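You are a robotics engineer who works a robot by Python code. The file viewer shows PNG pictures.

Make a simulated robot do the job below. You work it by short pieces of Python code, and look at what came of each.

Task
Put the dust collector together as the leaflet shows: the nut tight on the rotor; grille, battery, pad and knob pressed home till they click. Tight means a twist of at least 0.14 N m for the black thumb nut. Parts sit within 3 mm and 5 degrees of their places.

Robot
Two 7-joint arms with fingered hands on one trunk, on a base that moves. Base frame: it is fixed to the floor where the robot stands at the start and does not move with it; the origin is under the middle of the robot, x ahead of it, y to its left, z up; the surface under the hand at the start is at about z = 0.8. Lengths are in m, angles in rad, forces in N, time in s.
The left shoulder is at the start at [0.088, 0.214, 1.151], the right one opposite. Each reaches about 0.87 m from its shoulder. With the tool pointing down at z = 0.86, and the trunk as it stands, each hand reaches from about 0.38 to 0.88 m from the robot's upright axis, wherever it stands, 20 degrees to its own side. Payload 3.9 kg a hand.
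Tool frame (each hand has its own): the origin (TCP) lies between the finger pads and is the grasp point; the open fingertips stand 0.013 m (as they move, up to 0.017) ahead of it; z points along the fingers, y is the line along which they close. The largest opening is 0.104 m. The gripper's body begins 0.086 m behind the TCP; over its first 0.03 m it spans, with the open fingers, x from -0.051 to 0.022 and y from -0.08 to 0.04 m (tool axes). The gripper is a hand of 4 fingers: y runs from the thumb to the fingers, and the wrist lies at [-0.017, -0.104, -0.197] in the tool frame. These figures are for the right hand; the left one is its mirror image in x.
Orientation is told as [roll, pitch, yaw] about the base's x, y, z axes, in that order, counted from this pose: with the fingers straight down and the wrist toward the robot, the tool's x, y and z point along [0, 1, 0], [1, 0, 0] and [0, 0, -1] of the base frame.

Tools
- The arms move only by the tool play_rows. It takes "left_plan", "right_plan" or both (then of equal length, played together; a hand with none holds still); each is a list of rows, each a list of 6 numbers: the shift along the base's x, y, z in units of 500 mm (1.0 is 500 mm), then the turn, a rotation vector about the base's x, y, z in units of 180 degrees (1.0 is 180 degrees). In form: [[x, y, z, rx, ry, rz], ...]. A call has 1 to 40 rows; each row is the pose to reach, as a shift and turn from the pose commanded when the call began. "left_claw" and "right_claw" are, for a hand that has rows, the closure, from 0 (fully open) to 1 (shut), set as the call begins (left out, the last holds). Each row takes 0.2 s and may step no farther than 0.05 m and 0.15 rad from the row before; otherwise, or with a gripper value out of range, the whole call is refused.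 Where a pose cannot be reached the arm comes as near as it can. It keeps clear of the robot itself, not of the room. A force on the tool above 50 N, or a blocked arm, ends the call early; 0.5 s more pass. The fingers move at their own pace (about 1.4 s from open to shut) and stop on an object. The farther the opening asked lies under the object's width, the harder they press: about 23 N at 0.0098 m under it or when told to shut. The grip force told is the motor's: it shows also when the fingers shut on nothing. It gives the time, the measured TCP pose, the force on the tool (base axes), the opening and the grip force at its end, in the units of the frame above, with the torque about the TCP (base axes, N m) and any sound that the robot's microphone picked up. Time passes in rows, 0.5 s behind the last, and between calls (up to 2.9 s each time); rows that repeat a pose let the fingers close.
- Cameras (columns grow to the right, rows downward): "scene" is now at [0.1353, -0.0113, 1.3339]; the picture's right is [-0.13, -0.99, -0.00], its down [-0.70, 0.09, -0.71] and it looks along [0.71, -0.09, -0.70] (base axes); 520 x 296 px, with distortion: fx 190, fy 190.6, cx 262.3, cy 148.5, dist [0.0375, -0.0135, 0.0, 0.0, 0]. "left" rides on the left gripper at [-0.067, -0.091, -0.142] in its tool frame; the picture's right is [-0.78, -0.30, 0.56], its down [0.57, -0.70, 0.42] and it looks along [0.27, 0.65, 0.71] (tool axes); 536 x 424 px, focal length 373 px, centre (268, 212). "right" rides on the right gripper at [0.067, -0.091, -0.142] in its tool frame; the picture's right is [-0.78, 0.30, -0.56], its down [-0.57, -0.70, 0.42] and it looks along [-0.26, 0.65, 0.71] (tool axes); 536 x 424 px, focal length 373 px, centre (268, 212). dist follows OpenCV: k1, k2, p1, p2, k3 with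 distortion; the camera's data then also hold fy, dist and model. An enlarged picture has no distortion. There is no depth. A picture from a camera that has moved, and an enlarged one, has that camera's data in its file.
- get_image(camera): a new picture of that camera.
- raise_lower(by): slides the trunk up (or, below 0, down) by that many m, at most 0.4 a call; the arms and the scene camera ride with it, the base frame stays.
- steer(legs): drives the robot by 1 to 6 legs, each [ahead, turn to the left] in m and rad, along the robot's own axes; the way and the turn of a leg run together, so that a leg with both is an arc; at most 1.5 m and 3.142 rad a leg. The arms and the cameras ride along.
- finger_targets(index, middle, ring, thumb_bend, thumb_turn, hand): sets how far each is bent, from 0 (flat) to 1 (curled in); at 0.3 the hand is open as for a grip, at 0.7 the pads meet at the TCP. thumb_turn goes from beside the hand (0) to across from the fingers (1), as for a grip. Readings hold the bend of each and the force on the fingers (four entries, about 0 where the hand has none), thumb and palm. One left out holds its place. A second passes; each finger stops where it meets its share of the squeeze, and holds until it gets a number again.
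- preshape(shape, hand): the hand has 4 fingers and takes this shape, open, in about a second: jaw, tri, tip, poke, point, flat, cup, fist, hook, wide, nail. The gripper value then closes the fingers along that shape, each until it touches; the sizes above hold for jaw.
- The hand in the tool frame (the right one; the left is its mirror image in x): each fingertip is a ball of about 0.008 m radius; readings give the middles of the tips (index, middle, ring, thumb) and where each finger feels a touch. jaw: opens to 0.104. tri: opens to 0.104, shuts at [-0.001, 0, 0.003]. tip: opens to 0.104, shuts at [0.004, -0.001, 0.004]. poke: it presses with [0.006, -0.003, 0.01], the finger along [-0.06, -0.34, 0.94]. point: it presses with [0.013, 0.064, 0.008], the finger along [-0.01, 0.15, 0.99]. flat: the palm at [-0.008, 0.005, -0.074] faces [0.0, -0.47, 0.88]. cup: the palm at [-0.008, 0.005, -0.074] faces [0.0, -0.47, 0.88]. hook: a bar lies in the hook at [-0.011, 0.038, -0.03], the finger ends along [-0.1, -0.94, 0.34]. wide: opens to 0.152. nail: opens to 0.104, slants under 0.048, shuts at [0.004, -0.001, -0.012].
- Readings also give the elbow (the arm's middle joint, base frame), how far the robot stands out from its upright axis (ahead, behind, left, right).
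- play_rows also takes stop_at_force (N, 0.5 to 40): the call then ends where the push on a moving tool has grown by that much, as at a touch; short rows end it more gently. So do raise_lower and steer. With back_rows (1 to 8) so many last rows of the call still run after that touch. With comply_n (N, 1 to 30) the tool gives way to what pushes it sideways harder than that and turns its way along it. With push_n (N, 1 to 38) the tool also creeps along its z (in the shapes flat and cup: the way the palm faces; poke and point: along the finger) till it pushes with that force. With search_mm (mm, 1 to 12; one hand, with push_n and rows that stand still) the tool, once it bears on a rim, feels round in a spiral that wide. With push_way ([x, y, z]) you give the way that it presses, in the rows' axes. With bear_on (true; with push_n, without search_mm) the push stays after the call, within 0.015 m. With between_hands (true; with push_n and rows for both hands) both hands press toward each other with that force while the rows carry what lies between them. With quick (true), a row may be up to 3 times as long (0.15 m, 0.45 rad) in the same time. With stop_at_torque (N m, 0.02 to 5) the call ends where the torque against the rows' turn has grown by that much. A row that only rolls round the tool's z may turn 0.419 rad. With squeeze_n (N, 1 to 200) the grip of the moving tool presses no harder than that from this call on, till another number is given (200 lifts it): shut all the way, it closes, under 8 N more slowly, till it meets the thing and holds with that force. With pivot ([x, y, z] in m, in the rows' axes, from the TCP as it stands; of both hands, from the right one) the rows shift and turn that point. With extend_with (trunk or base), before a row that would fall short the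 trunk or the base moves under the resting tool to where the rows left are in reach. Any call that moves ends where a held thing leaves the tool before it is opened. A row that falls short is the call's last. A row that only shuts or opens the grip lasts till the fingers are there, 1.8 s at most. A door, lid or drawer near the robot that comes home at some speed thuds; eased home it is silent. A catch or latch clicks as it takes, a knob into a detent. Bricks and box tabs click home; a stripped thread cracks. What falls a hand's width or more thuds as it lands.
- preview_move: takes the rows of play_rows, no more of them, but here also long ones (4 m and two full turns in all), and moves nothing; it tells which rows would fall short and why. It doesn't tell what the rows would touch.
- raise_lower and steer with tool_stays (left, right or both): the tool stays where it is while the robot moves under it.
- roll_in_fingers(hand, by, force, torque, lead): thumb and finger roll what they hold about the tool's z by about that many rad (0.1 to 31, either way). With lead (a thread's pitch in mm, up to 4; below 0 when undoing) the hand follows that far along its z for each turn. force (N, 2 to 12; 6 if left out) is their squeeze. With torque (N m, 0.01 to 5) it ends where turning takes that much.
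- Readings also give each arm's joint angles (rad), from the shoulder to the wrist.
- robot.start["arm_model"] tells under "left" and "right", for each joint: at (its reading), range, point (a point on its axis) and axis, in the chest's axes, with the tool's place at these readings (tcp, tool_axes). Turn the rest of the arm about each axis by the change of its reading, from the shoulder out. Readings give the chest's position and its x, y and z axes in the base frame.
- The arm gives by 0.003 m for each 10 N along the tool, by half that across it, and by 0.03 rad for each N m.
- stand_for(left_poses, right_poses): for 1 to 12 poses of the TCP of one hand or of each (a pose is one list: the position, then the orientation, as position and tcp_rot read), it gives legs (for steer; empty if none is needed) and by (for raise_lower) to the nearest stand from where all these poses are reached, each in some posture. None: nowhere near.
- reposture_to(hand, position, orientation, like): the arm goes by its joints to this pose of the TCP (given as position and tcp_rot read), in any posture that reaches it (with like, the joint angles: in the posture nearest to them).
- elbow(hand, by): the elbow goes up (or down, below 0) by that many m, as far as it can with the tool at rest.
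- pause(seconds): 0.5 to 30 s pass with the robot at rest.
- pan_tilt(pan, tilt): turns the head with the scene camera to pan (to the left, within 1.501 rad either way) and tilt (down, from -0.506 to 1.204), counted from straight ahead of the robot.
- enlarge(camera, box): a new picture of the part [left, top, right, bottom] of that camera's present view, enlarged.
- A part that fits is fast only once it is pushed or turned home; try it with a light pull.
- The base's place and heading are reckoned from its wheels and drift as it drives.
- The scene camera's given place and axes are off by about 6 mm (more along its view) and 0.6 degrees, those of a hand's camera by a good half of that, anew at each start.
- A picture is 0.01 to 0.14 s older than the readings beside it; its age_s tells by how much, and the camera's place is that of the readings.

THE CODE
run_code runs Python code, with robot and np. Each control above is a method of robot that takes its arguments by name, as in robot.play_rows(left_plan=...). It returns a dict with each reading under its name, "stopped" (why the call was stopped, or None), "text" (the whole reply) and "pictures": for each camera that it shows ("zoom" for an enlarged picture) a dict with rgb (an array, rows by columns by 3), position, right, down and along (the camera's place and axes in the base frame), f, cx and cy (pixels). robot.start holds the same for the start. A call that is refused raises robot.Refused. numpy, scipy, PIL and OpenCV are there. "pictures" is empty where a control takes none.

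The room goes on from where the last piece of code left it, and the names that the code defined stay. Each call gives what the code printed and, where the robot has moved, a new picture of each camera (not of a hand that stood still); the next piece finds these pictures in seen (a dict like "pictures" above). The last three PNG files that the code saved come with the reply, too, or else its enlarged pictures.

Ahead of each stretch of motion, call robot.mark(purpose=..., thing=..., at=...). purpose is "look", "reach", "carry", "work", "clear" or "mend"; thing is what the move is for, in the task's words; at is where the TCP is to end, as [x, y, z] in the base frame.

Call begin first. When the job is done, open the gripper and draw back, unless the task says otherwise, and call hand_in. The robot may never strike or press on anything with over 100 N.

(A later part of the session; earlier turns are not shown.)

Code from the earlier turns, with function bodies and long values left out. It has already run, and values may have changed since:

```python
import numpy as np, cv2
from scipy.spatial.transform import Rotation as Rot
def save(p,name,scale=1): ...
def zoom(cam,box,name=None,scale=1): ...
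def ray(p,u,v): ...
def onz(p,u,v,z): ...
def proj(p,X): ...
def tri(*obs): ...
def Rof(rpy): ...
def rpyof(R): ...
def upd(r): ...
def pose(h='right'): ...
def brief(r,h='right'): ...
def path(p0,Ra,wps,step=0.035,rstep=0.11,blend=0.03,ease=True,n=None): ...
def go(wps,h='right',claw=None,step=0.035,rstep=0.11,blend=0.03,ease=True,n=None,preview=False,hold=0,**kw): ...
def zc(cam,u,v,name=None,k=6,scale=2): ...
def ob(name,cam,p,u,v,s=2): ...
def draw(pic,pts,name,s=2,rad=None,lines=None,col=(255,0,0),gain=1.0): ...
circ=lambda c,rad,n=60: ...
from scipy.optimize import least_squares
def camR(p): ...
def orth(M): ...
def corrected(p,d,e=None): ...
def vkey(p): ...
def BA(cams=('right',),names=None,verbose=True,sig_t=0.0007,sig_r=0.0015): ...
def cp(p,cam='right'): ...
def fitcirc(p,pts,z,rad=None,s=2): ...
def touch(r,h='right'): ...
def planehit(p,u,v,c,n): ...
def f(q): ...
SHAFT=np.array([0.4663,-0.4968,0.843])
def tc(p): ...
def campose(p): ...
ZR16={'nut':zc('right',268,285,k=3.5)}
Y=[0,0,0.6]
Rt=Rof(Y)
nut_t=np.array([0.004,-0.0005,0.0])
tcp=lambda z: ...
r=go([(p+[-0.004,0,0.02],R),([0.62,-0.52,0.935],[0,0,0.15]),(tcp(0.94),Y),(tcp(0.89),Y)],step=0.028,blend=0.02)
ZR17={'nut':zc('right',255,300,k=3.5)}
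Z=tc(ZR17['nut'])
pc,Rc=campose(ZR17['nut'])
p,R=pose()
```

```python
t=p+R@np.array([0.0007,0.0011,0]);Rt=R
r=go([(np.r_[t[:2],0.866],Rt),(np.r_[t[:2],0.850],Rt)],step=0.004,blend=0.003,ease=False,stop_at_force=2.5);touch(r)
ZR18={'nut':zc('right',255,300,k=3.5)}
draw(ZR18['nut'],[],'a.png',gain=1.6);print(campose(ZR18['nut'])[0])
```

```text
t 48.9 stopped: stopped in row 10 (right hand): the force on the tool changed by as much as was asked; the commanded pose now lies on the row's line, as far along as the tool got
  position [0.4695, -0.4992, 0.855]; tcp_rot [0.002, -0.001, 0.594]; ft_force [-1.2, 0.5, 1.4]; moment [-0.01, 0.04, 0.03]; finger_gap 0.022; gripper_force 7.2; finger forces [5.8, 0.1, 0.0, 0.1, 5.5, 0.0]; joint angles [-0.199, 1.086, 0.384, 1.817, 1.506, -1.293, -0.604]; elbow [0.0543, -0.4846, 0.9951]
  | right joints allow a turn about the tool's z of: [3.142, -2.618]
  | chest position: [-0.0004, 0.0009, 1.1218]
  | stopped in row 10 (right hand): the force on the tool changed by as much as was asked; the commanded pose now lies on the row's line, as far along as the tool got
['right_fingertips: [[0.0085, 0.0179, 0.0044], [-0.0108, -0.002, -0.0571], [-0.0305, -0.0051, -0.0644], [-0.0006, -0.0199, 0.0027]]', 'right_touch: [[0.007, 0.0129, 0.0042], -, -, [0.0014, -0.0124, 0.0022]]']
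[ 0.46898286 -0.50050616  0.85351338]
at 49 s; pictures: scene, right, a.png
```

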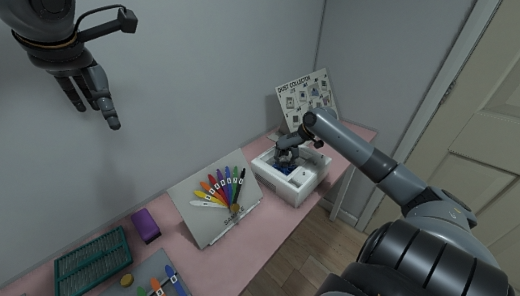

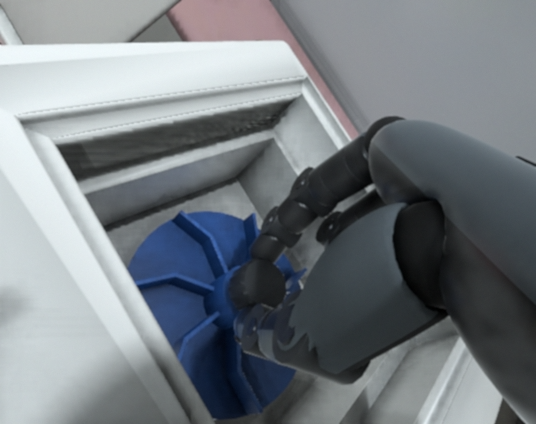

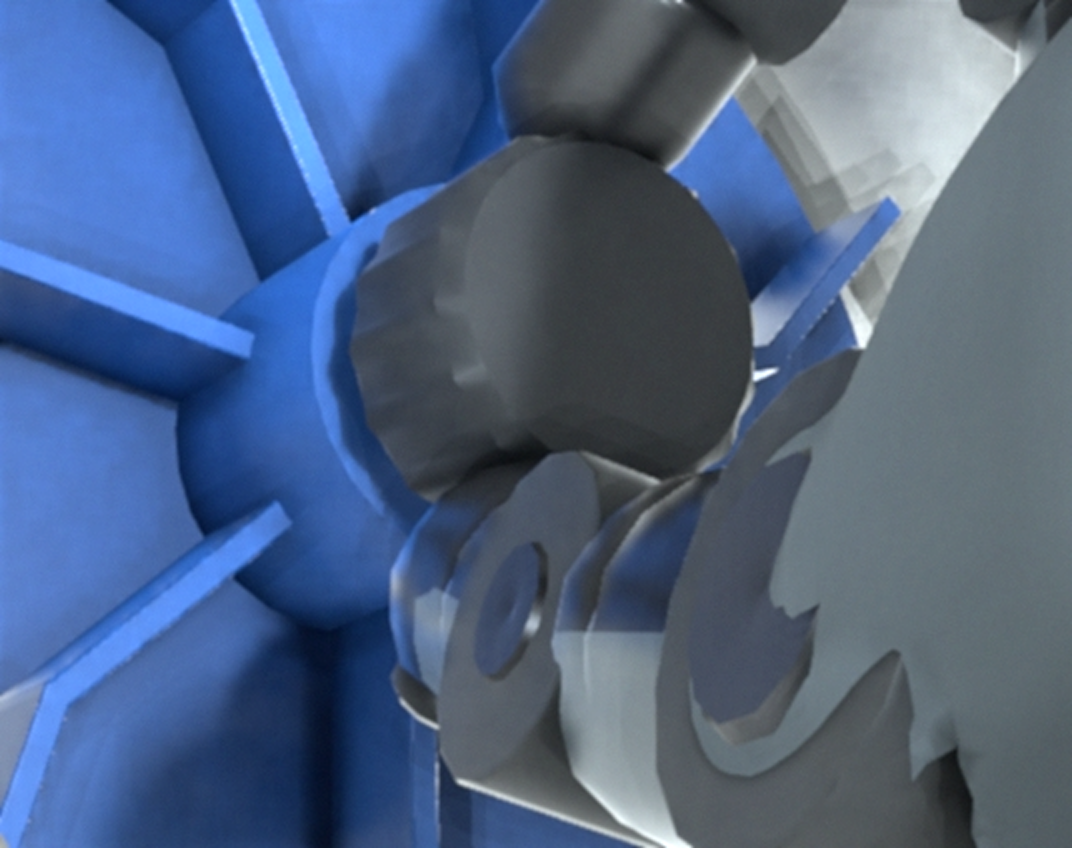

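```python
Z=tc(ZR18['nut'])
for z in [0.016,0.017,0.018]:
    print('hub',fitcirc(Z,[(440,185),(380,205),(338,250),(312,340),(325,420),(365,495),(405,532)],z,0.0139), 'hub bottom',fitcirc(Z,[(178,420),(190,505),(250,590),(325,628),(388,610)],z+0.021,0.0139)[0])
print('bot',fitcirc(Z,[(357,283),(352,345),(368,420),(402,480),(430,500)],0.013,0.0126))
```

```text
hub (array([ 0.00376682, -0.00118763,  0.016     ]), 0.0139, array([-0.13,  0.04,  0.02,  0.05, -0.03,  0.01, -0.09])) hub bottom [ 0.00447981 -0.00114713  0.037     ]
hub (array([ 0.00347245, -0.00065725,  0.017     ]), 0.0139, array([-0.08,  0.05,  0.01,  0.03, -0.05,  0.03, -0.04])) hub bottom [ 0.00414672 -0.00074298  0.038     ]
hub (array([ 0.00317814, -0.00012691,  0.018     ]), 0.0139, array([-0.03,  0.06, -0.01,  0.  , -0.06,  0.05,  0.  ])) hub bottom [ 0.00381364 -0.00033898  0.039     ]
bot (array([ 0.00377359, -0.00116318,  0.013     ]), 0.0126, array([ 0.06, -0.11, -0.  ,  0.22, -0.17]))
at 49 s; pictures: none, as the robot has not moved
```

```python
robot.mark(purpose="work",thing="thumb nut",at=[0.469,-0.50,0.85])
r=upd(robot.roll_in_fingers(hand="right",by=6.3,force=6,torque=0.18,lead=1.0));brief(r);touch(r)
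ZR19={'nut':zc('right',255,300,k=3.5)}
draw(ZR19['nut'],[],'a.png',gain=1.6);print(campose(ZR19['nut'])[0])
```

```text
t 78.4 stopped: None
  position [0.465, -0.4951, 0.8529]; tcp_rot [0.014, -0.011, 0.58]; ft_force [-0.3, 0.2, -0.3]; moment [-0.01, 0.03, -0.03]; finger_gap 0.0335; gripper_force 0.0; finger forces [0.1, 0.0, 0.1, 0.1, 0.1, 0.0]; joint angles [-0.197, 1.035, 0.408, 1.833, 1.475, -1.321, -0.593]; elbow [0.0512, -0.4771, 0.985]
  | chest position: [0.001, -0.0003, 1.1236]
  | fingers rolled: 6.301
  | strokes: 4
['right_mean force: [-0.17, 0.04, -0.26]', 'right_fingertips: [[0.0094, 0.0231, 0.0041], [-0.0108, -0.0047, -0.0461], [-0.0297, -0.0076, -0.0542], [-0.0008, -0.0248, 0.0029]]']
[ 0.46550329 -0.49653458  0.85230633]
at 78 s; pictures: scene, right, a.png
```

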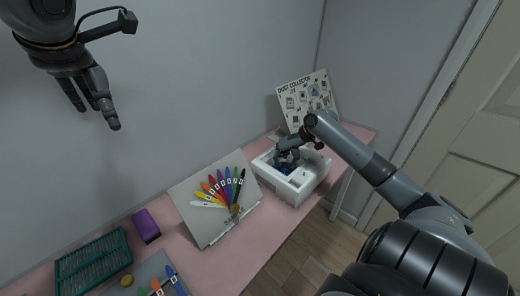

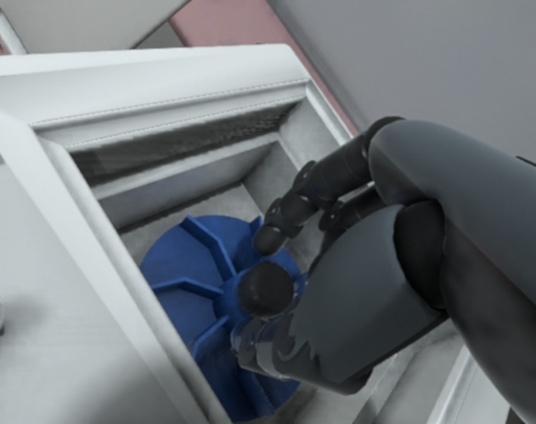

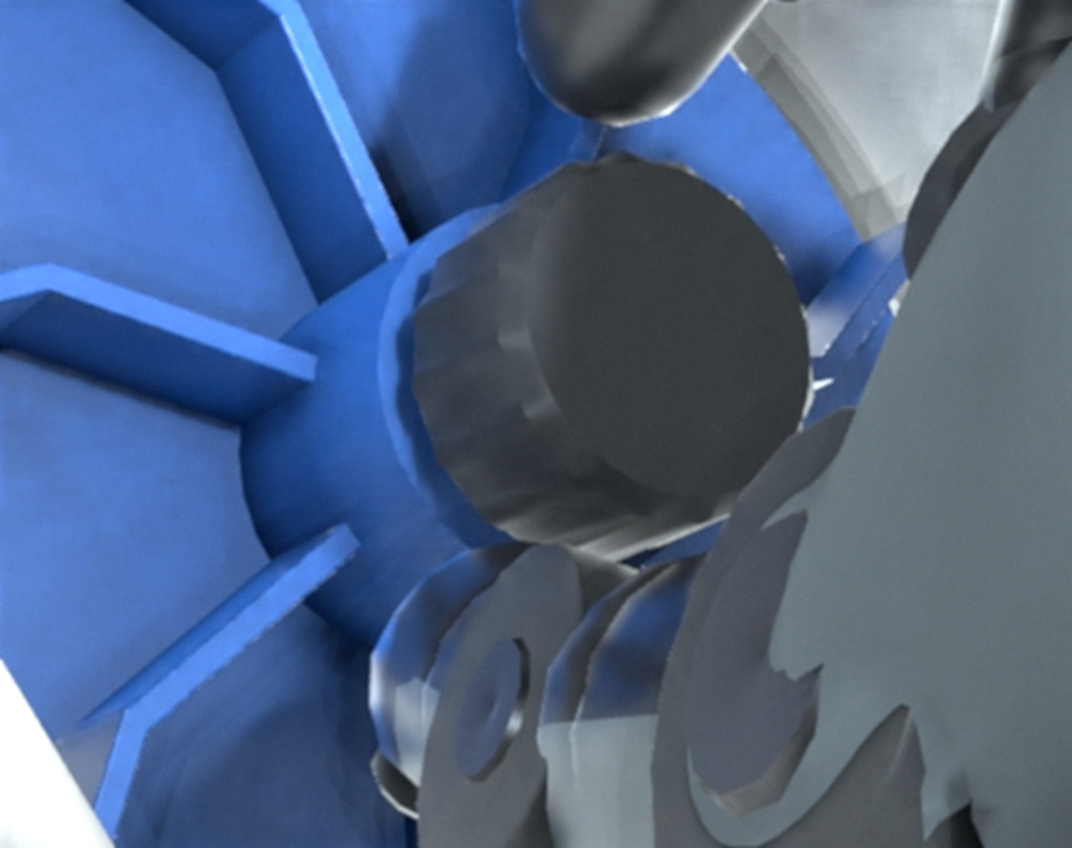

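```python
def gapfit(Z,hubpts,botpts,toppts,z0):
    def f(q):
        c=q[:2];o=[]
        for pts,z,rad in [(hubpts,z0,0.0139),(toppts,q[2],0.01146),(botpts,q[2]+0.013,0.0126)]:
            o+=[np.linalg.norm(onz(Z,u/2,v/2,z)[:2]-c)-rad for u,v in pts]
        return np.array(o)
    s=least_squares(f,[0,0,0],x_scale=0.001);return s.x,'gap mm',round((z0-s.x[2]-0.013)*1000,2),np.round(s.fun*1000,1)
print(gapfit(tc(ZR18['nut']),[(440,185),(380,205),(338,250),(312,340),(325,420),(365,495),(405,532)],[(357,283),(352,345),(368,420),(402,480),(430,500)],[(466,280),(503,175),(590,141),(700,200),(750,335),(725,440),(508,410)],0.0172))
print(gapfit(tc(ZR19['nut']),[(495,205),(445,225),(400,275),(378,360),(390,440),(430,510),(468,546)],[(415,315),(413,385),(437,460),(490,527),(530,548)],[(530,310),(565,190),(640,160),(750,215),(808,360),(780,455),(670,497),(570,425)],0.016))
r=upd(robot.roll_in_fingers(hand="right",by=28,force=6,torque=0.18,lead=1.0));brief(r);touch(r)
ZR20={'nut':zc('right',255,300,k=3.5)}
draw(ZR20['nut'],[],'a.png',gain=1.6);print(campose(ZR20['nut'])[0])
```

```text
(array([ 0.00336496, -0.00066776,  0.00074974]), 'gap mm', np.float64(3.45), array([ 0.1,  0.1,  0.1,  0. , -0.1, -0.1, -0.1, -0.2, -0.1,  0.1,  0.3,
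       -0. ,  0.5,  0.1,  0.2,  0.1,  0.2,  0.4, -0. ]))
(array([-0.00111375,  0.00024578,  0.00033073]), 'gap mm', np.float64(2.67), array([-0.1, -0.1, -0.1, -0. ,  0. , -0.1, -0.2, -0.3,  0.2,  0.3,  0.3,
        0.1,  0. ,  0.1, -0.1,  0.2,  0.2,  0.3,  0.4,  0.2]))
t 146.8 stopped: None
  position [0.4712, -0.4899, 0.8525]; tcp_rot [0.03, -0.009, -1.188]; ft_force [-0.3, 0.2, -0.8]; moment [0.0, -0.02, -0.03]; finger_gap 0.0267; gripper_force 0.1; finger forces [0.0, 0.0, 0.1, 0.0, 0.0, 0.0]; joint angles [-0.051, 0.803, 0.049, 2.061, 0.197, -1.759, 1.34]; elbow [0.0858, -0.4329, 0.9203]
  | chest position: [0.001, -0.0001, 1.1235]
  | fingers rolled: 14.312
  | strokes: 8
['right_mean force: [0.89, 1.13, 0.08]', 'right_fingertips: [[0.009, 0.0205, 0.0044], [-0.0107, -0.0032, -0.0461], [-0.0297, -0.0076, -0.0542], [0.0007, -0.0219, 0.0043]]']
[ 0.47198094 -0.49142378  0.85276833]
at 147 s; pictures: scene, right, a.png
```

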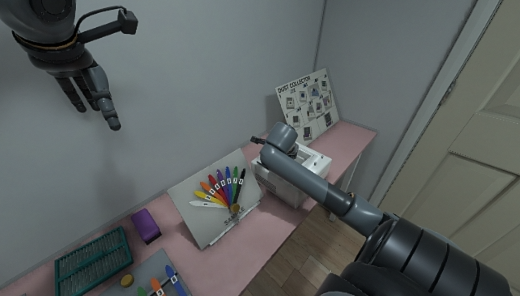

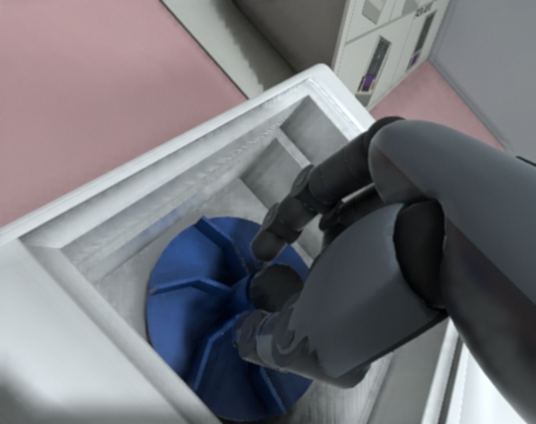

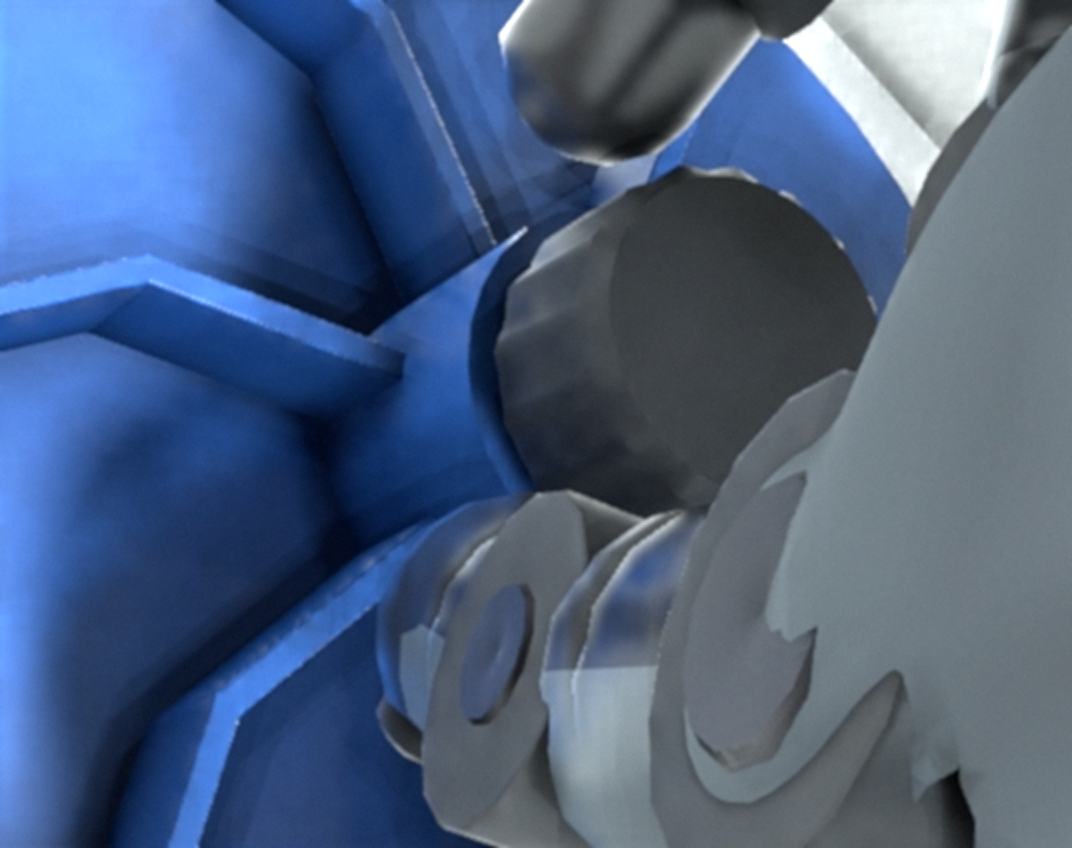

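```python
print(r['text']);print([k for k in r.keys()])
print(gapfit(tc(ZR20['nut']),[(525,230),(485,285),(470,350),(478,420),(505,485)],[(508,295),(497,350),(503,420),(530,480)],[(610,300),(640,205),(710,175),(800,205),(865,300),(630,395),(690,470)],0.0155))
print(gapfit(tc(ZR20['nut']),[(525,230),(485,285),(470,350),(478,420),(505,485)],[(508,295),(497,350),(503,420),(530,480)],[(610,300),(640,205),(710,175),(800,205),(865,300),(630,395),(690,470)],0.014))
zoom('scene',[240,115,340,210],'b.png',2);R20=seen['right'];save(R20,'c.png',2)
```

```text
time_s: 146.8
left_position: [0.5871, -0.0697, 1.1652]
left_tcp_rot: [-0.001, 0.002, 0.001]
left_ft_force: [-0.7, -0.8, -0.3]
left_mean force: [0.11, -0.12, 0.07]
left_moment: [0.02, -0.02, -0.01]
left_finger_gap: 0.1036
left_gripper_force: 0.1
left_shape: jaw
left_bend: [0.3, 0.3, 0.3, 0.3, 0.98]
left_finger forces: [0.0, 0.0, 0.1, 0.1, 0.0, 0.0]
left_fingertips: [[-0.0123, 0.059, 0.0031], [0.0112, 0.0598, 0.0041], [0.0348, 0.0607, -0.0001], [0.0001, -0.0593, 0.0011]]
left_joint angles: [2.035, 0.672, -1.356, 1.225, -1.634, 1.461, -2.136]
left_elbow: [0.3343, 0.2488, 1.3]
right_position: [0.4712, -0.4899, 0.8525]
right_tcp_rot: [0.03, -0.009, -1.188]
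right_ft_force: [-0.3, 0.2, -0.8]
right_mean force: [0.89, 1.13, 0.08]
right_moment: [0.0, -0.02, -0.03]
right_finger_gap: 0.0267
right_gripper_force: 0.1
right_shape: tip
right_bend: [0.6, 0.93, 0.95, 0.59, 1.0]
right_finger forces: [0.0, 0.0, 0.1, 0.0, 0.0, 0.0]
right_fingertips: [[0.009, 0.0205, 0.0044], [-0.0107, -0.0032, -0.0461], [-0.0297, -0.0076, -0.0542], [0.0007, -0.0219, 0.0043]]
right_joint angles: [-0.051, 0.803, 0.049, 2.061, 0.197, -1.759, 1.34]
right_elbow: [0.0858, -0.4329, 0.9203]
trunk travel left (down, up): [-0.576, 0.364]
robot x, y, heading: [-0.0004, -0.0017, -0.002]
stands out: [0.665, 0.235, 0.318, 0.542]
chest position: [0.001, -0.0001, 1.1235]
chest axes: [[1.0, 0.0002, -0.0002], [-0.0002, 1.0, 0.0001], [0.0002, -0.0001, 1.0]]
head pan, tilt: [-0.749, 0.648]
fingers rolled: 14.312
strokes: 8
['stopped', 'text', 'time_s', 'left_position', 'left_tcp_rot', 'left_ft_force', 'left_mean force', 'left_moment', 'left_finger_gap', 'left_gripper_force', 'left_shape', 'left_bend', 'left_finger forces', 'left_fingertips', 'left_joint angles', 'left_elbow', 'right_position', 'right_tcp_rot', 'right_ft_force', 'right_mean force', 'right_moment', 'right_finger_gap', 'right_gripper_force', 'right_shape', 'right_bend', 'right_finger forces', 'right_fingertips', 'right_joint angles', 'right_elbow', 'trunk travel left (down, up)', 'robot x, y, heading', 'stands out', 'chest position', 'chest axes', 'head pan, tilt', 'fingers rolled', 'strokes', 'pictures']
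(array([-0.00726085,  0.00383559,  0.00117467]), 'gap mm', np.float64(1.33), array([ 0.1, -0. , -0. , -0. ,  0. , -0.1,  0.2,  0. ,  0.2, -0. ,  0.1,
        0.1, -0.2, -0.2,  0.1,  0.2]))
(array([-6.71699002e-03,  2.99571362e-03, -9.48626655e-05]), 'gap mm', np.float64(1.09), array([ 0.1, -0. ,  0. , -0. ,  0. , -0.1,  0.2, -0. ,  0.1, -0.2,  0. ,
       -0. , -0.2, -0.2,  0. ,  0.1]))
at 147 s; pictures: b.png, c.png
```

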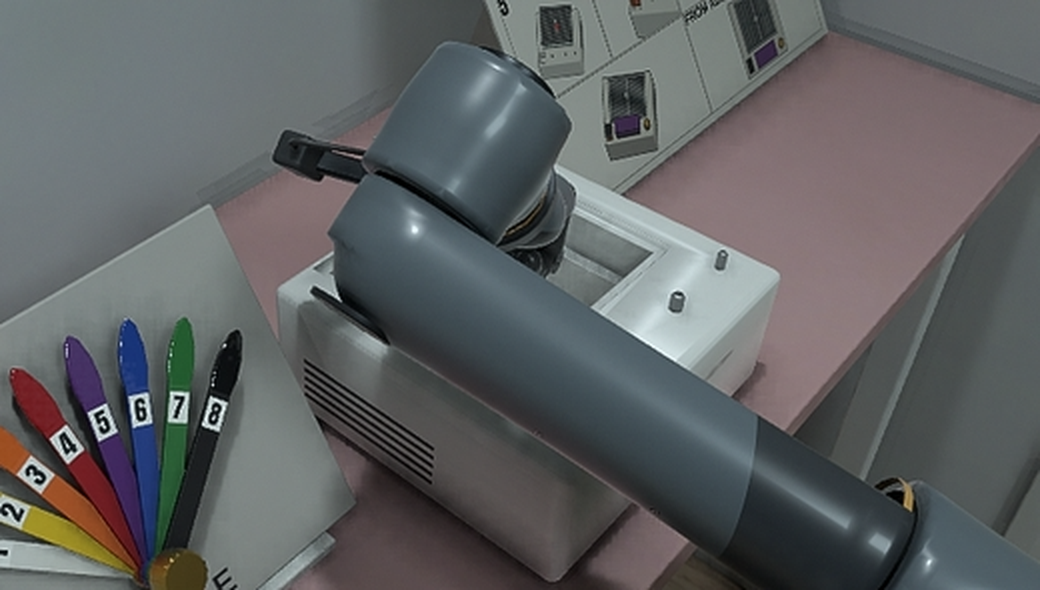

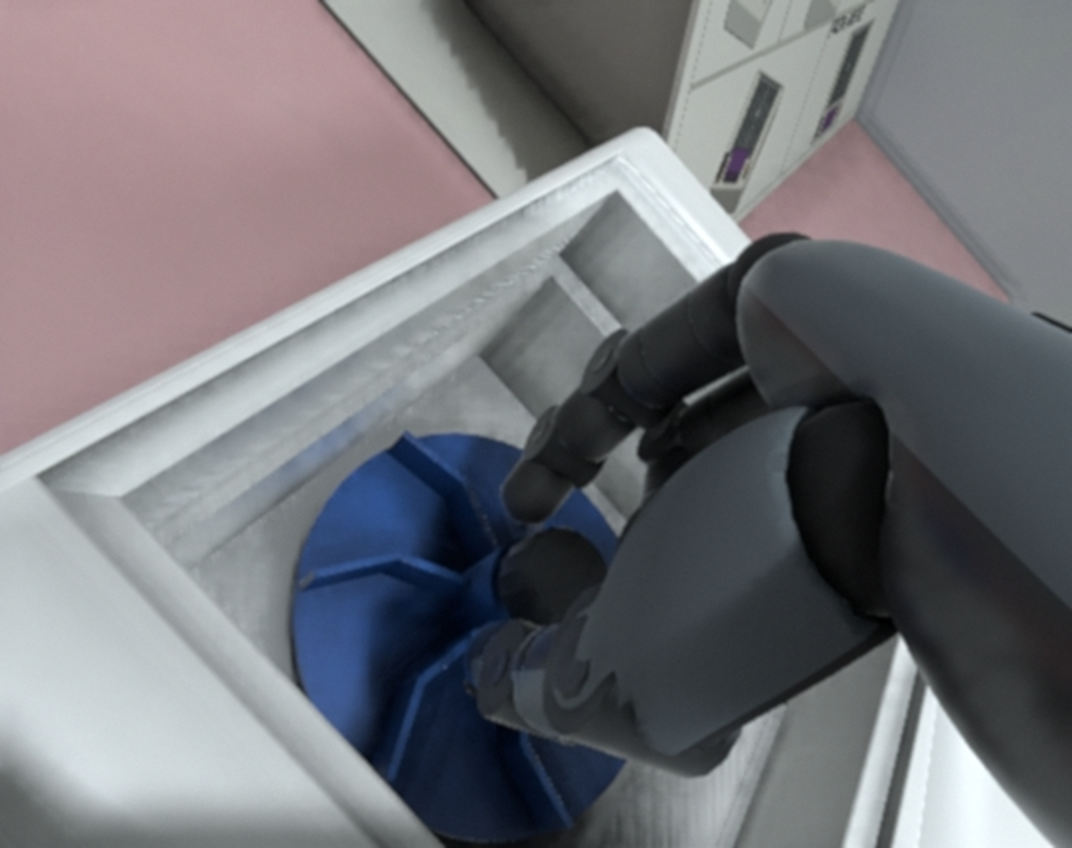

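```python
NT=np.array([0.0037,-0.0009,0.0])
def nutpose(yaw,z=0.850):
    R=Rof([0,0,yaw]);return np.r_[SHAFT[:2]-(R@NT)[:2],z],R
def relrows(p,R,poses): return [np.r_[(q-p)/0.5,Rot.from_matrix(Q@R.T).as_rotvec()/np.pi].tolist() for q,Q in poses]
def yaws(a,b,st=0.145):
    n=int(np.ceil(abs(b-a)/st))+1
    w=np.ones(n);w[0]=w[-1]=0.5
    return a+(b-a)*np.cumsum(w)/w.sum()
p,R=pose();p=(p+campose(ZR20['nut'])[0])/2
y0=rpyof(R)[2]
q0,Q0=nutpose(y0,0.8515)
poses=[(p,R),((p+q0)/2,Rof([0.015,-0.005,y0])),(q0,Q0)]+[nutpose(y) for y in yaws(y0,1.25)]
rows=relrows(p,R,poses)
print(robot.preview_move(right_plan=rows)['text'])
r=upd(robot.play_rows(right_plan=rows,right_claw=0.62));brief(r)
def nutcheck(name='a.png'):
    Z=zc('right',255,300,k=3.5);pc,Rc=campose(Z)
    draw(tc(Z),[NT],name,lines=[circ(np.r_[NT[:2],pc[2]-0.837],0.0139),circ(np.r_[NT[:2],pc[2]-0.850],0.0115)],gain=1.6);print(pc);return Z
ZR21=nutcheck()
```

```text
every row is in reach
right fingertips at the last pose, as now bent (base frame): [[0.468, -0.475, 0.845], [0.48, -0.503, 0.895], [0.496, -0.513, 0.903], [0.463, -0.518, 0.847]]
t 151.9 stopped: None
  position [0.4695, -0.4967, 0.8483]; tcp_rot [0.0, 0.004, 1.25]; ft_force [0.5, 0.4, 0.2]; moment [-0.04, -0.01, 0.03]; finger_gap 0.039; gripper_force 0.2; finger forces [0.1, 0.0, 0.0, 0.1, 0.1, 0.0]; joint angles [0.106, 1.127, 0.204, 1.51, 1.724, -1.658, -1.255]; elbow [0.1183, -0.4846, 1.0082]
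  | right joints allow a turn about the tool's z of: [2.793, -2.094]
  | chest position: [0.0002, 0.0002, 1.1227]
[ 0.47017843 -0.49779438  0.84969653]
at 152 s; pictures: scene, right, a.png
```

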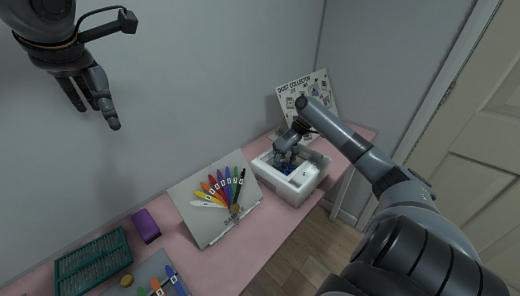

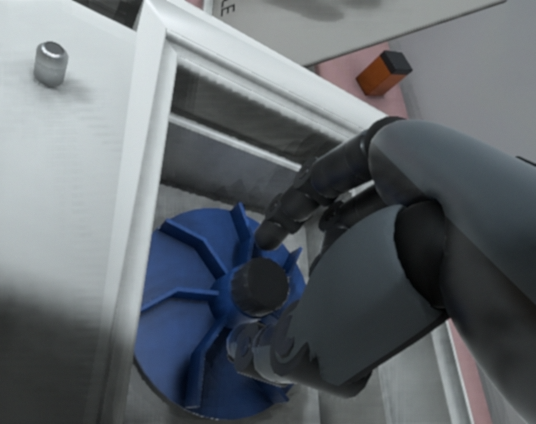

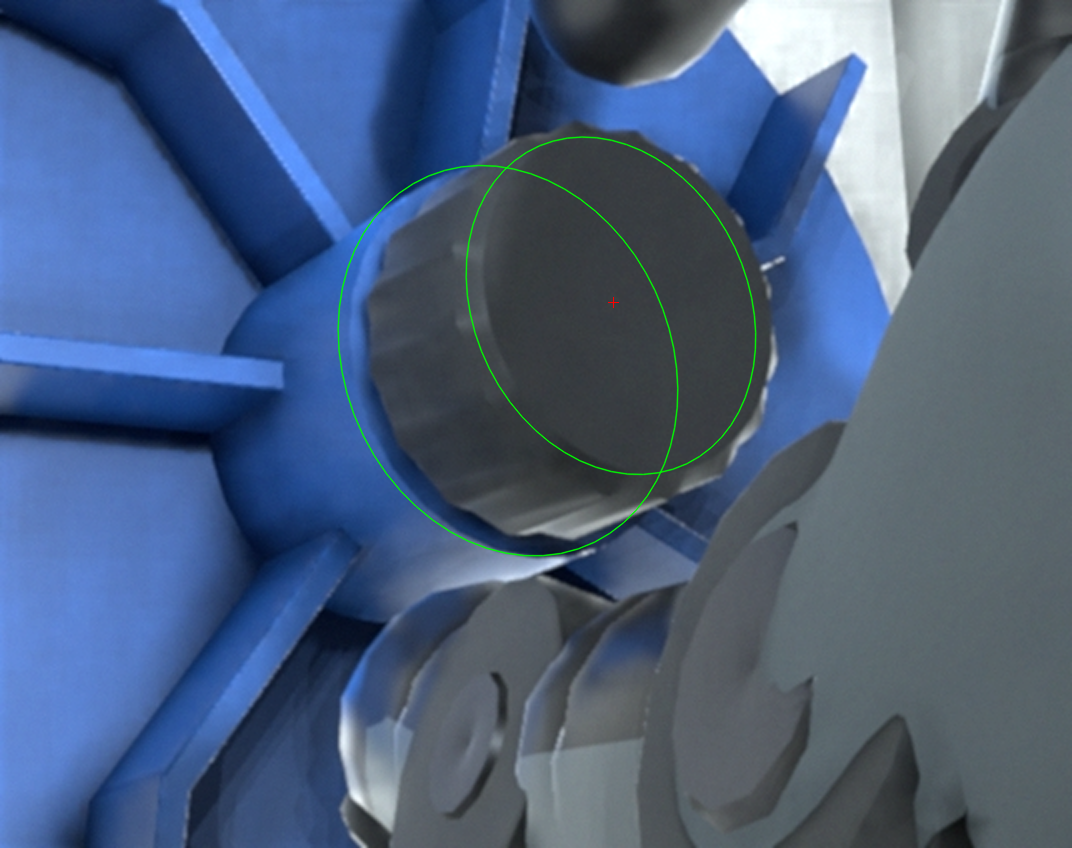

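```python
def stroke(ang,tq=0.2,st=0.145,sq=15):
    p,R=pose()
    r=upd(robot.play_rows(right_plan=[[0]*6],right_claw=1.0,squeeze_n=sq));brief(r);touch(r)
    rows=[[0,0,0,0,0,a/np.pi] for a in yaws(0,-ang,st)]
    r=upd(robot.play_rows(right_plan=rows,pivot=(R@NT).tolist(),stop_at_torque=tq));brief(r);touch(r);return r
r=stroke(1.9)
ZR22=nutcheck()
```

```text
t 153.7 stopped: None
  position [0.4692, -0.4963, 0.8482]; tcp_rot [-0.001, 0.003, 1.246]; ft_force [-0.8, 1.7, -0.2]; moment [0.03, 0.02, 0.01]; finger_gap 0.0183; gripper_force 14.6; finger forces [14.1, 0.0, 0.0, 0.0, 13.2, 0.0]; joint angles [0.105, 1.126, 0.204, 1.511, 1.724, -1.656, -1.253]; elbow [0.1205, -0.4862, 1.01]
  | right joints allow a turn about the tool's z of: [2.793, -2.094]
  | chest position: [0.0, 0.0003, 1.1227]
['right_mean force: [-0.49, 0.37, 0.29]', 'right_fingertips: [[0.008, 0.0166, 0.0041], [-0.0107, -0.0028, -0.0512], [-0.0306, -0.007, -0.0603], [-0.0008, -0.0192, 0.0034]]', 'right_touch: [[0.0074, 0.0113, 0.0042], -, -, [0.0022, -0.0144, 0.0034]]']
t 156.7 stopped: stopped in row 8 (right hand): the torque grew by the amount asked; the commanded pose is now the measured one
  position [0.4691, -0.5002, 0.8494]; tcp_rot [0.009, 0.001, 0.362]; ft_force [1.2, 0.3, -0.7]; moment [0.04, -0.03, 0.16]; finger_gap 0.0189; gripper_force 14.7; finger forces [17.7, 0.0, 0.1, 0.0, 16.4, 0.0]; joint angles [-0.269, 1.054, 0.387, 1.911, 1.34, -1.199, -0.333]; elbow [0.0358, -0.4799, 0.9923]
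  | right joints allow a turn about the tool's z of: [1.92, -2.967]
  | chest position: [0.0004, 0.0001, 1.1229]
  | stopped in row 8 (right hand): the torque grew by the amount asked; the commanded pose is now the measured one
['right_fingertips: [[0.0073, 0.015, 0.0042], [-0.0106, -0.0024, -0.0573], [-0.0298, -0.0044, -0.0645], [-0.0014, -0.0189, 0.0024]]', 'right_touch: [[0.006, 0.0112, 0.0047], -, -, [-0.0002, -0.0143, 0.0028]]']
[ 0.46857825 -0.49974711  0.84861679]
at 157 s; pictures: scene, right, a.png
```

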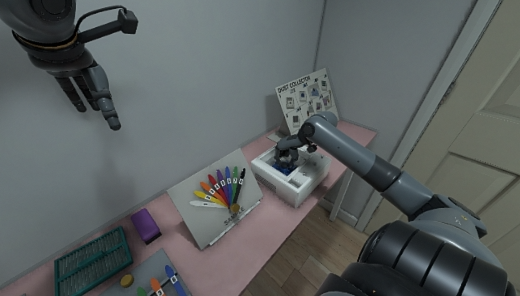

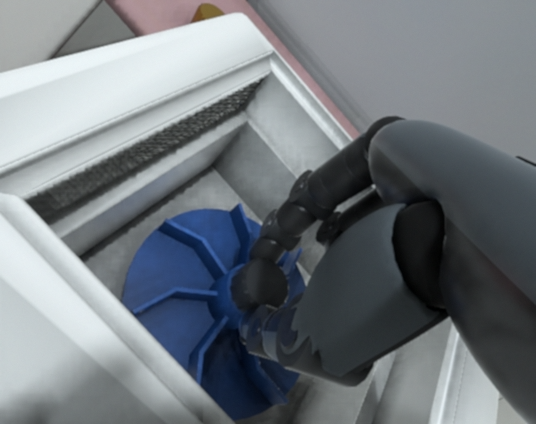

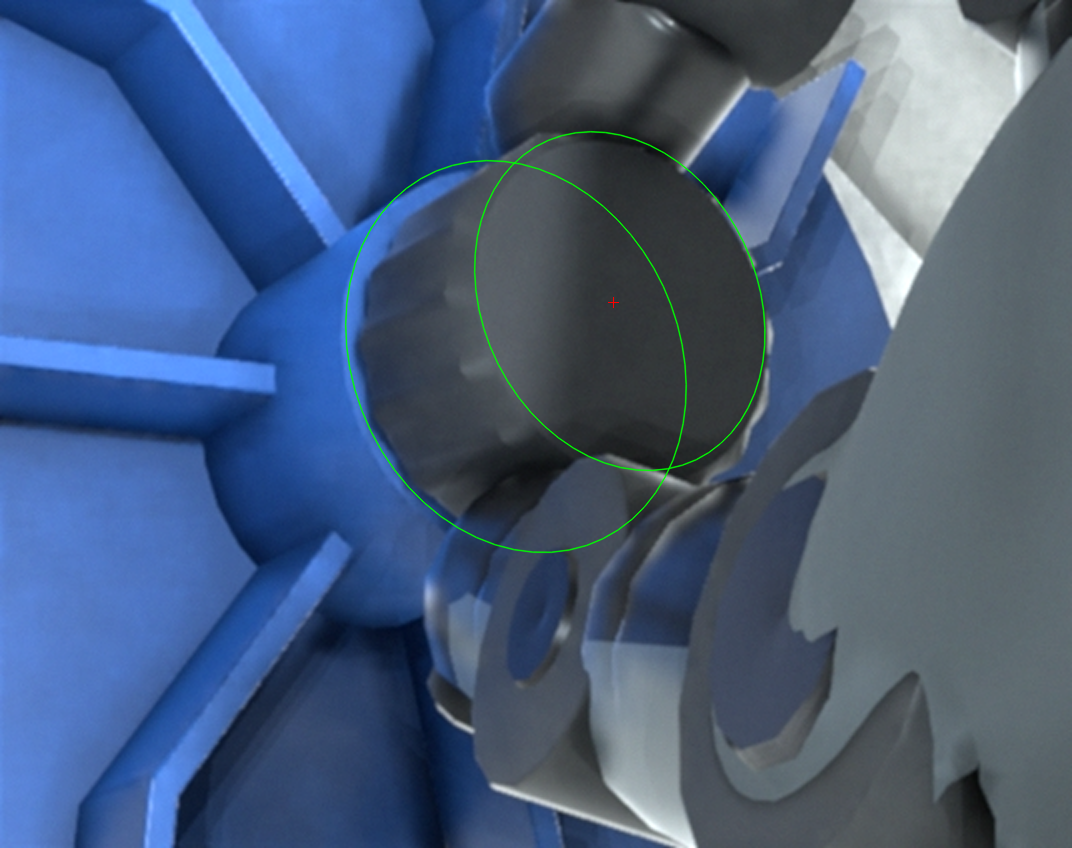

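```python
q=robot.get_image(camera='right');print(q['text'][:300]);print(q.keys())
r=upd(robot.pause(seconds=0.5));brief(r);touch(r)
```

```text
taken
dict_keys(['stopped', 'text', 'taken', 'pictures'])
t 157.2 stopped: None
  position [0.4691, -0.5003, 0.8494]; tcp_rot [0.009, 0.001, 0.362]; ft_force [1.1, 0.1, -0.4]; moment [0.03, -0.03, 0.17]; finger_gap 0.0189; gripper_force 14.8; finger forces [17.7, 0.1, 0.0, 0.1, 17.0, 0.0]; joint angles [-0.269, 1.054, 0.387, 1.909, 1.34, -1.199, -0.333]; elbow [0.0358, -0.4799, 0.9923]
  | chest position: [0.0003, 0.0001, 1.1229]
['right_mean force: [1.05, 0.31, -0.07]', 'right_fingertips: [[0.0073, 0.015, 0.0042], [-0.0106, -0.0024, -0.0573], [-0.0298, -0.0044, -0.0645], [-0.001, -0.0185, 0.0024]]', 'right_touch: [[0.0057, 0.0109, 0.0039], -, -, [0.001, -0.0141, 0.0023]]']
at 157 s; pictures: scene
```

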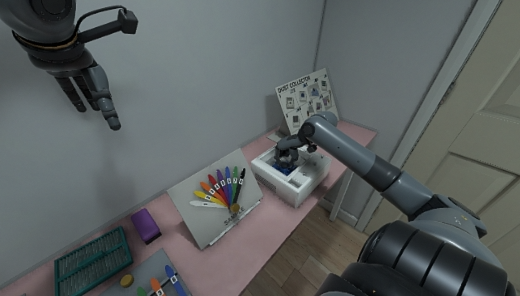

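```python
robot.mark(purpose="clear",thing="thumb nut",at=[0.45,-0.42,1.05])
p,R=pose()
rr=[[0]*6,[0]*6]+path(p,R,[(p+[0,0,0.09],R),([0.44,-0.45,1.04],Rof([0,0,0.2]))],step=0.02,blend=0.02,n=17)
pl,Rl=pose('left')
ll=path(pl,Rl,[([0.47,0.2,1.16],Rl),([0.36,0.50,1.12],Rl)],n=19,blend=0.08)
print(len(rr),len(ll),np.abs(np.diff(np.array(ll)[:,:3],axis=0)).max()*0.5)
print(robot.preview_move(right_plan=rr,left_plan=ll)['text'])
for yaw in [0.3,0.6,0.9,1.2]:
    print(yaw,robot.stand_for(right_poses=[[0.544,0.32,0.83,0,0,yaw]])['text'].replace('\n',' '))
```

```text
19 19 0.03341616998797392
left hand would fall short: row 16, 17, 18, 19 (row 16: joint 7 at its end (1 is at the shoulder); short by 0.032 m and 0.0 rad; another posture of the arm reaches the last pose; with extend_with the robot looks for a place from which the rows are in reach)
left fingertips at the last pose, as now bent (base frame): [[0.419, 0.488, 1.117], [0.42, 0.511, 1.116], [0.42, 0.535, 1.12], [0.3, 0.5, 1.119]]
right fingertips at the last pose, as now bent (base frame): [[0.453, -0.439, 1.036], [0.44, -0.46, 1.097], [0.441, -0.479, 1.104], [0.421, -0.454, 1.038]]
0.3 legs: [[0.0, 0.464], [0.1677, 0.0], [0.0, -0.464]] by: 0.0
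0.6 legs: [[0.0, 0.785], [0.1061, 0.0], [0.0, -0.785]] by: -0.1
0.9 legs: [[0.0, 0.785], [0.1061, 0.0], [0.0, -0.785]] by: -0.1
1.2 legs: [[0.0, 0.464], [0.1677, 0.0], [0.0, -0.464]] by: 0.0
at 157 s; pictures: scene
```

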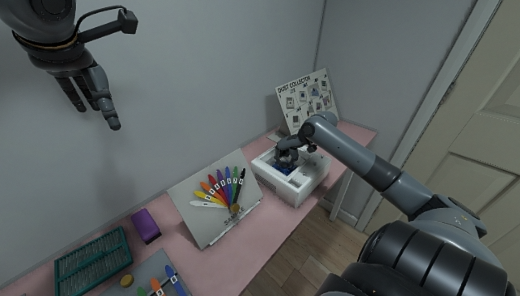

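```python
for yaw in [-0.6,0.5,0.9]:
    ll=path(pl,Rl,[([0.47,0.2,1.16],Rof([0,0,yaw/2])),([0.36,0.50,1.12],Rof([0,0,yaw]))],n=19,blend=0.08)
    print(yaw,robot.preview_move(right_plan=rr,left_plan=ll)['text'].split('\n')[0])
def turned(P,yaw,th):
    q=Rot.from_rotvec([0,0,-th]).apply(P);return [*q,0,0,yaw-th]
for th in [0.15,0.25,0.35,0.45]:
    for yaw in [0.1,0.5,0.9]:
        print(th,yaw,robot.stand_for(right_poses=[turned([0.544,0.32,0.83],yaw,th),turned([0.544,0.32,1.0],yaw,th)])['text'].replace('\n',' '),'|',robot.stand_for(right_poses=[turned([0.466,-0.497,0.9],yaw,th)])['text'].replace('\n',' '))
```

```text
-0.6 left hand would fall short: row 12, 13, 14, 15, 16, 17, 18, 19 (row 12: joint 7 at its end (1 is at the shoulder); short by 0.01 m and 0.017 rad; another posture of the arm reaches the last pose; with extend_with the robot looks for a place from which the rows are in reach)
0.5 every row is in reach
0.9 every row is in reach
0.15 0.1 legs: [[0.0, 0.785], [0.1061, 0.0], [0.0, -0.785]] by: 0.0 | legs: [] by: 0.0
0.15 0.5 legs: [[0.0, 0.785], [0.1061, 0.0], [0.0, -0.785]] by: 0.0 | legs: [] by: 0.0
0.15 0.9 legs: [[0.0, 0.785], [0.1061, 0.0], [0.0, -0.785]] by: 0.0 | legs: [] by: 0.0
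0.25 0.1 legs: [[0.0, 0.785], [0.1061, 0.0], [0.0, -0.785]] by: 0.0 | legs: [] by: 0.0
0.25 0.5 legs: [[0.0, 0.785], [0.1061, 0.0], [0.0, -0.785]] by: 0.0 | legs: [] by: 0.0
0.25 0.9 legs: [[0.075, 0.0]] by: 0.0 | legs: [] by: 0.0
0.35 0.1 legs: [[0.0, 0.785], [0.1061, 0.0], [0.0, -0.785]] by: 0.0 | legs: [] by: 0.0
0.35 0.5 legs: [[0.075, 0.0]] by: 0.0 | legs: [] by: 0.0
0.35 0.9 legs: [[0.075, 0.0]] by: 0.0 | legs: [] by: 0.0
0.45 0.1 legs: [[0.075, 0.0]] by: 0.0 | legs: [] by: 0.0
0.45 0.5 legs: [[0.075, 0.0]] by: 0.0 | legs: [] by: 0.0
0.45 0.9 legs: [[0.075, 0.0]] by: 0.0 | legs: [] by: 0.0
at 157 s; pictures: scene
```

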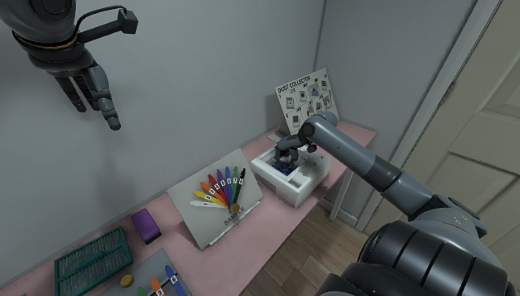

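```python
def ok(h,P,yaw,th,zs=None):
    q=robot.stand_for(**{h+'_poses':[turned(P,yaw,th)]});return ('Y' if q.get('legs')==[] else '.')+('' if not q.get('by') or q.get('legs') else f"{q['by']:+.1f}")
ys=[-1.2,-0.8,-0.4,0,0.4,0.8,1.2,1.57]
print('yaws',ys)
for nm,P,ths in [('filter',[0.587,0.108,0.84],[0,0.15,0.3,0.6]),('grille',[0.544,0.32,0.83],[0.5,0.6,0.7]),('pad',[0.6,-0.03,0.82],[0,0.3]),('house',[0.466,-0.497,0.9],[0.5,0.6,0.7])]:
    for th in ths: print('right',nm,th,[ok('right',P,y,th) for y in ys])
for nm,P,ths in [('filter',[0.587,0.108,0.84],[0,-0.3,-0.6]),('grille',[0.544,0.32,0.83],[0,-0.3,-0.6]),('house',[0.466,-0.497,0.9],[-0.6,-0.75,-0.9])]:
    for th in ths: print('left',nm,th,[ok('left',P,y,th) for y in ys])
```

```text
yaws [-1.2, -0.8, -0.4, 0, 0.4, 0.8, 1.2, 1.57]
right filter 0 ['.', '.', '.', '.', 'Y', '.', '.', '.']
right filter 0.15 ['.', '.', '.', 'Y', 'Y', 'Y', 'Y', '.']
right filter 0.3 ['.', '.', 'Y', 'Y', 'Y', 'Y', 'Y', 'Y-0.1']
right filter 0.6 ['Y', 'Y', 'Y', 'Y', 'Y', 'Y', 'Y', 'Y']
right grille 0.5 ['.', '.', '.', '.', '.', 'Y', '.', '.']
right grille 0.6 ['.', '.', '.', '.', 'Y', 'Y', 'Y', '.']
right grille 0.7 ['.', '.', '.', 'Y', 'Y', 'Y', 'Y', 'Y']
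right pad 0 ['.', '.', 'Y', 'Y', 'Y', 'Y', '.', '.']
right pad 0.3 ['Y', 'Y', 'Y', 'Y', 'Y', 'Y', 'Y', 'Y']
right house 0.5 ['Y', 'Y', 'Y', 'Y', 'Y', 'Y', 'Y', '.']
right house 0.6 ['Y', 'Y', 'Y', 'Y', 'Y', 'Y', '.', '.']
right house 0.7 ['Y', 'Y', 'Y', 'Y', 'Y', 'Y', '.', '.']
left filter 0 ['Y', 'Y', 'Y', 'Y', 'Y', 'Y', 'Y', '.']
left filter -0.3 ['Y', 'Y', 'Y', 'Y', 'Y', 'Y', 'Y', 'Y']
left filter -0.6 ['Y', 'Y', 'Y', 'Y', 'Y', 'Y', 'Y', 'Y']
left grille 0 ['Y', 'Y', 'Y', 'Y', 'Y', 'Y', 'Y', 'Y']
left grille -0.3 ['Y', 'Y', 'Y', 'Y', 'Y', 'Y', 'Y', 'Y']
left grille -0.6 ['Y', 'Y', 'Y', 'Y', 'Y', 'Y', 'Y', 'Y']
left house -0.6 ['.', '.', '.', '.', '.', '.', '.', '.']
left house -0.75 ['.', '.', '.', '.', '.', '.', '.', '.']
left house -0.9 ['Y', 'Y', '.', '.', '.', '.', '.', '.']
at 157 s; pictures: scene
```

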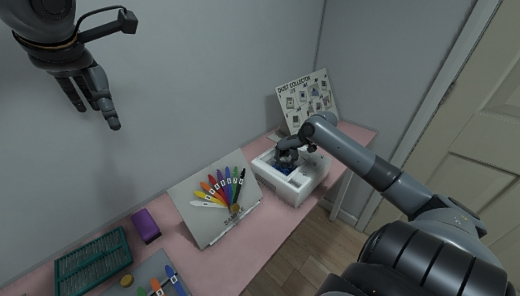

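```python
robot.mark(purpose="clear",thing="thumb nut",at=[0.40,-0.36,1.07])
p,R=pose()
rr=[[0]*6,[0]*6]+path(p,R,[(p+[0,0,0.085],R),([0.44,-0.46,1.02],Rof([0,0,0.1])),([0.40,-0.36,1.07],Rof([0,0,-0.3]))],step=0.02,blend=0.02,n=15)
pl,Rl=pose('left')
ll=path(pl,Rl,[([0.43,0.27,1.15],Rof([0,0,0.3]))],n=17)
print(robot.preview_move(right_plan=rr,left_plan=ll)['text'].split('\n')[0])
r=upd(robot.play_rows(right_plan=rr,left_plan=ll,right_claw=0.6));brief(r);brief(r,'left');print(r['stands out'])
R23=robot.get_image(camera='right')['pictures']['right'];S2=robot.get_image(camera='scene')['pictures']['scene']
Z2={'house':zoom('scene',[240,130,340,210],'a.png',2)}
```

```text
right hand would fall short: row 17 (row 17: joint 1, 4 at its end (1 is at the shoulder); short by 0.009 m and 0.035 rad; another posture of the arm reaches the last pose; with extend_with the robot looks for a place from which the rows are in reach)
t 161.4 stopped: None
  position [0.4029, -0.3682, 1.068]; tcp_rot [0.001, 0.009, -0.275]; ft_force [0.1, -0.6, -0.4]; moment [-0.01, 0.02, 0.03]; finger_gap 0.0415; gripper_force 0.0; finger forces [0.1, 0.0, 0.0, 0.1, 0.1, 0.1]; joint angles [-1.124, 1.517, 1.442, 2.512, 1.442, -1.311, 0.984]; elbow [-0.0127, -0.4997, 1.1856]
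  | right hand out of reach, approached as far as the arm can: row 17 (row 17: joint 1, 4 at its end (1 is at the shoulder); short by 0.009 m and 0.035 rad)
  | left joints allow a turn about the tool's z of: [0.524, -1.92]
  | right joints allow a turn about the tool's z of: [0.0, -3.84]
  | chest position: [-0.0007, 0.0002, 1.1249]
t 161.4 stopped: None
  position [0.4288, 0.268, 1.151]; tcp_rot [0.002, -0.001, 0.298]; ft_force [-0.4, 0.0, -0.1]; moment [0.01, 0.0, -0.02]; finger_gap 0.1036; gripper_force 0.0; finger forces [0.0, 0.1, 0.0, 0.0, 0.0, 0.0]; joint angles [1.772, 1.93, -1.145, 2.138, -1.487, 1.536, -2.215]; elbow [0.0965, 0.4878, 1.2449]
  | right hand out of reach, approached as far as the arm can: row 17 (row 17: joint 1, 4 at its end (1 is at the shoulder); short by 0.009 m and 0.035 rad)
  | left joints allow a turn about the tool's z of: [0.524, -1.92]
  | right joints allow a turn about the tool's z of: [0.0, -3.84]
  | chest position: [-0.0007, 0.0002, 1.1249]
[0.503, 0.235, 0.565, 0.575]
at 161 s; pictures: scene, right, left, a.png
```

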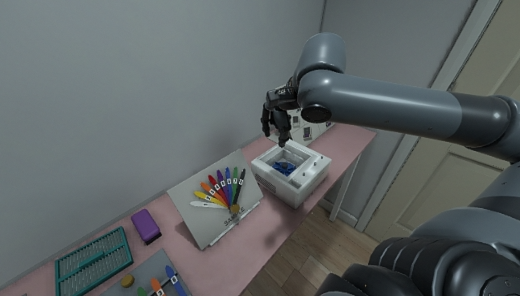

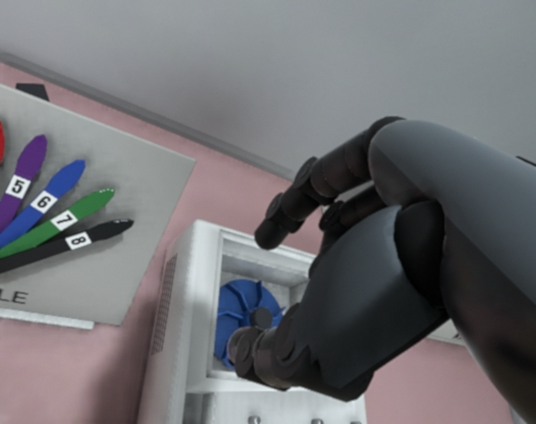

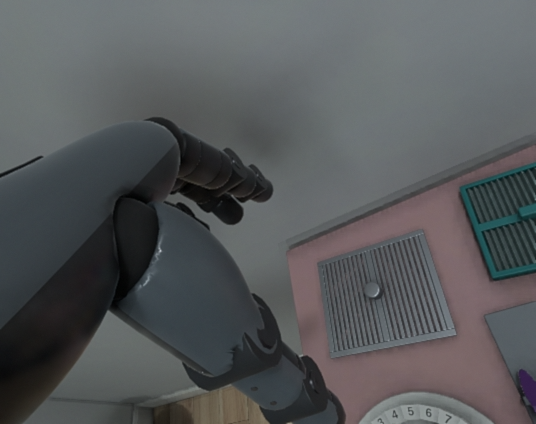

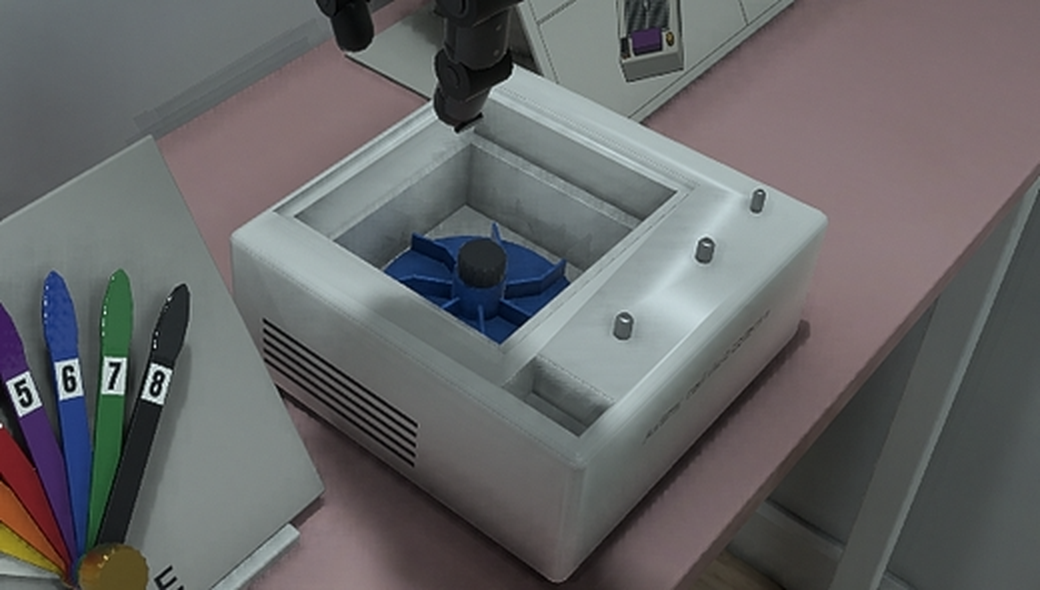

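```python
L1=seen['left']
ZL1={'grille':zoom('left',[300,215,470,365],'a.png',2),'filter':zoom('left',[416,160,536,290],'b.png',2)}
ZR23={'house':zoom('right',[130,210,400,424],'c.png',2)}
Z2['filter']=zoom('scene',[45,215,165,296]);Z2['pegs']=zoom('scene',[270,145,340,195])
```

```text
at 161 s; pictures: a.png, b.png, c.png
```

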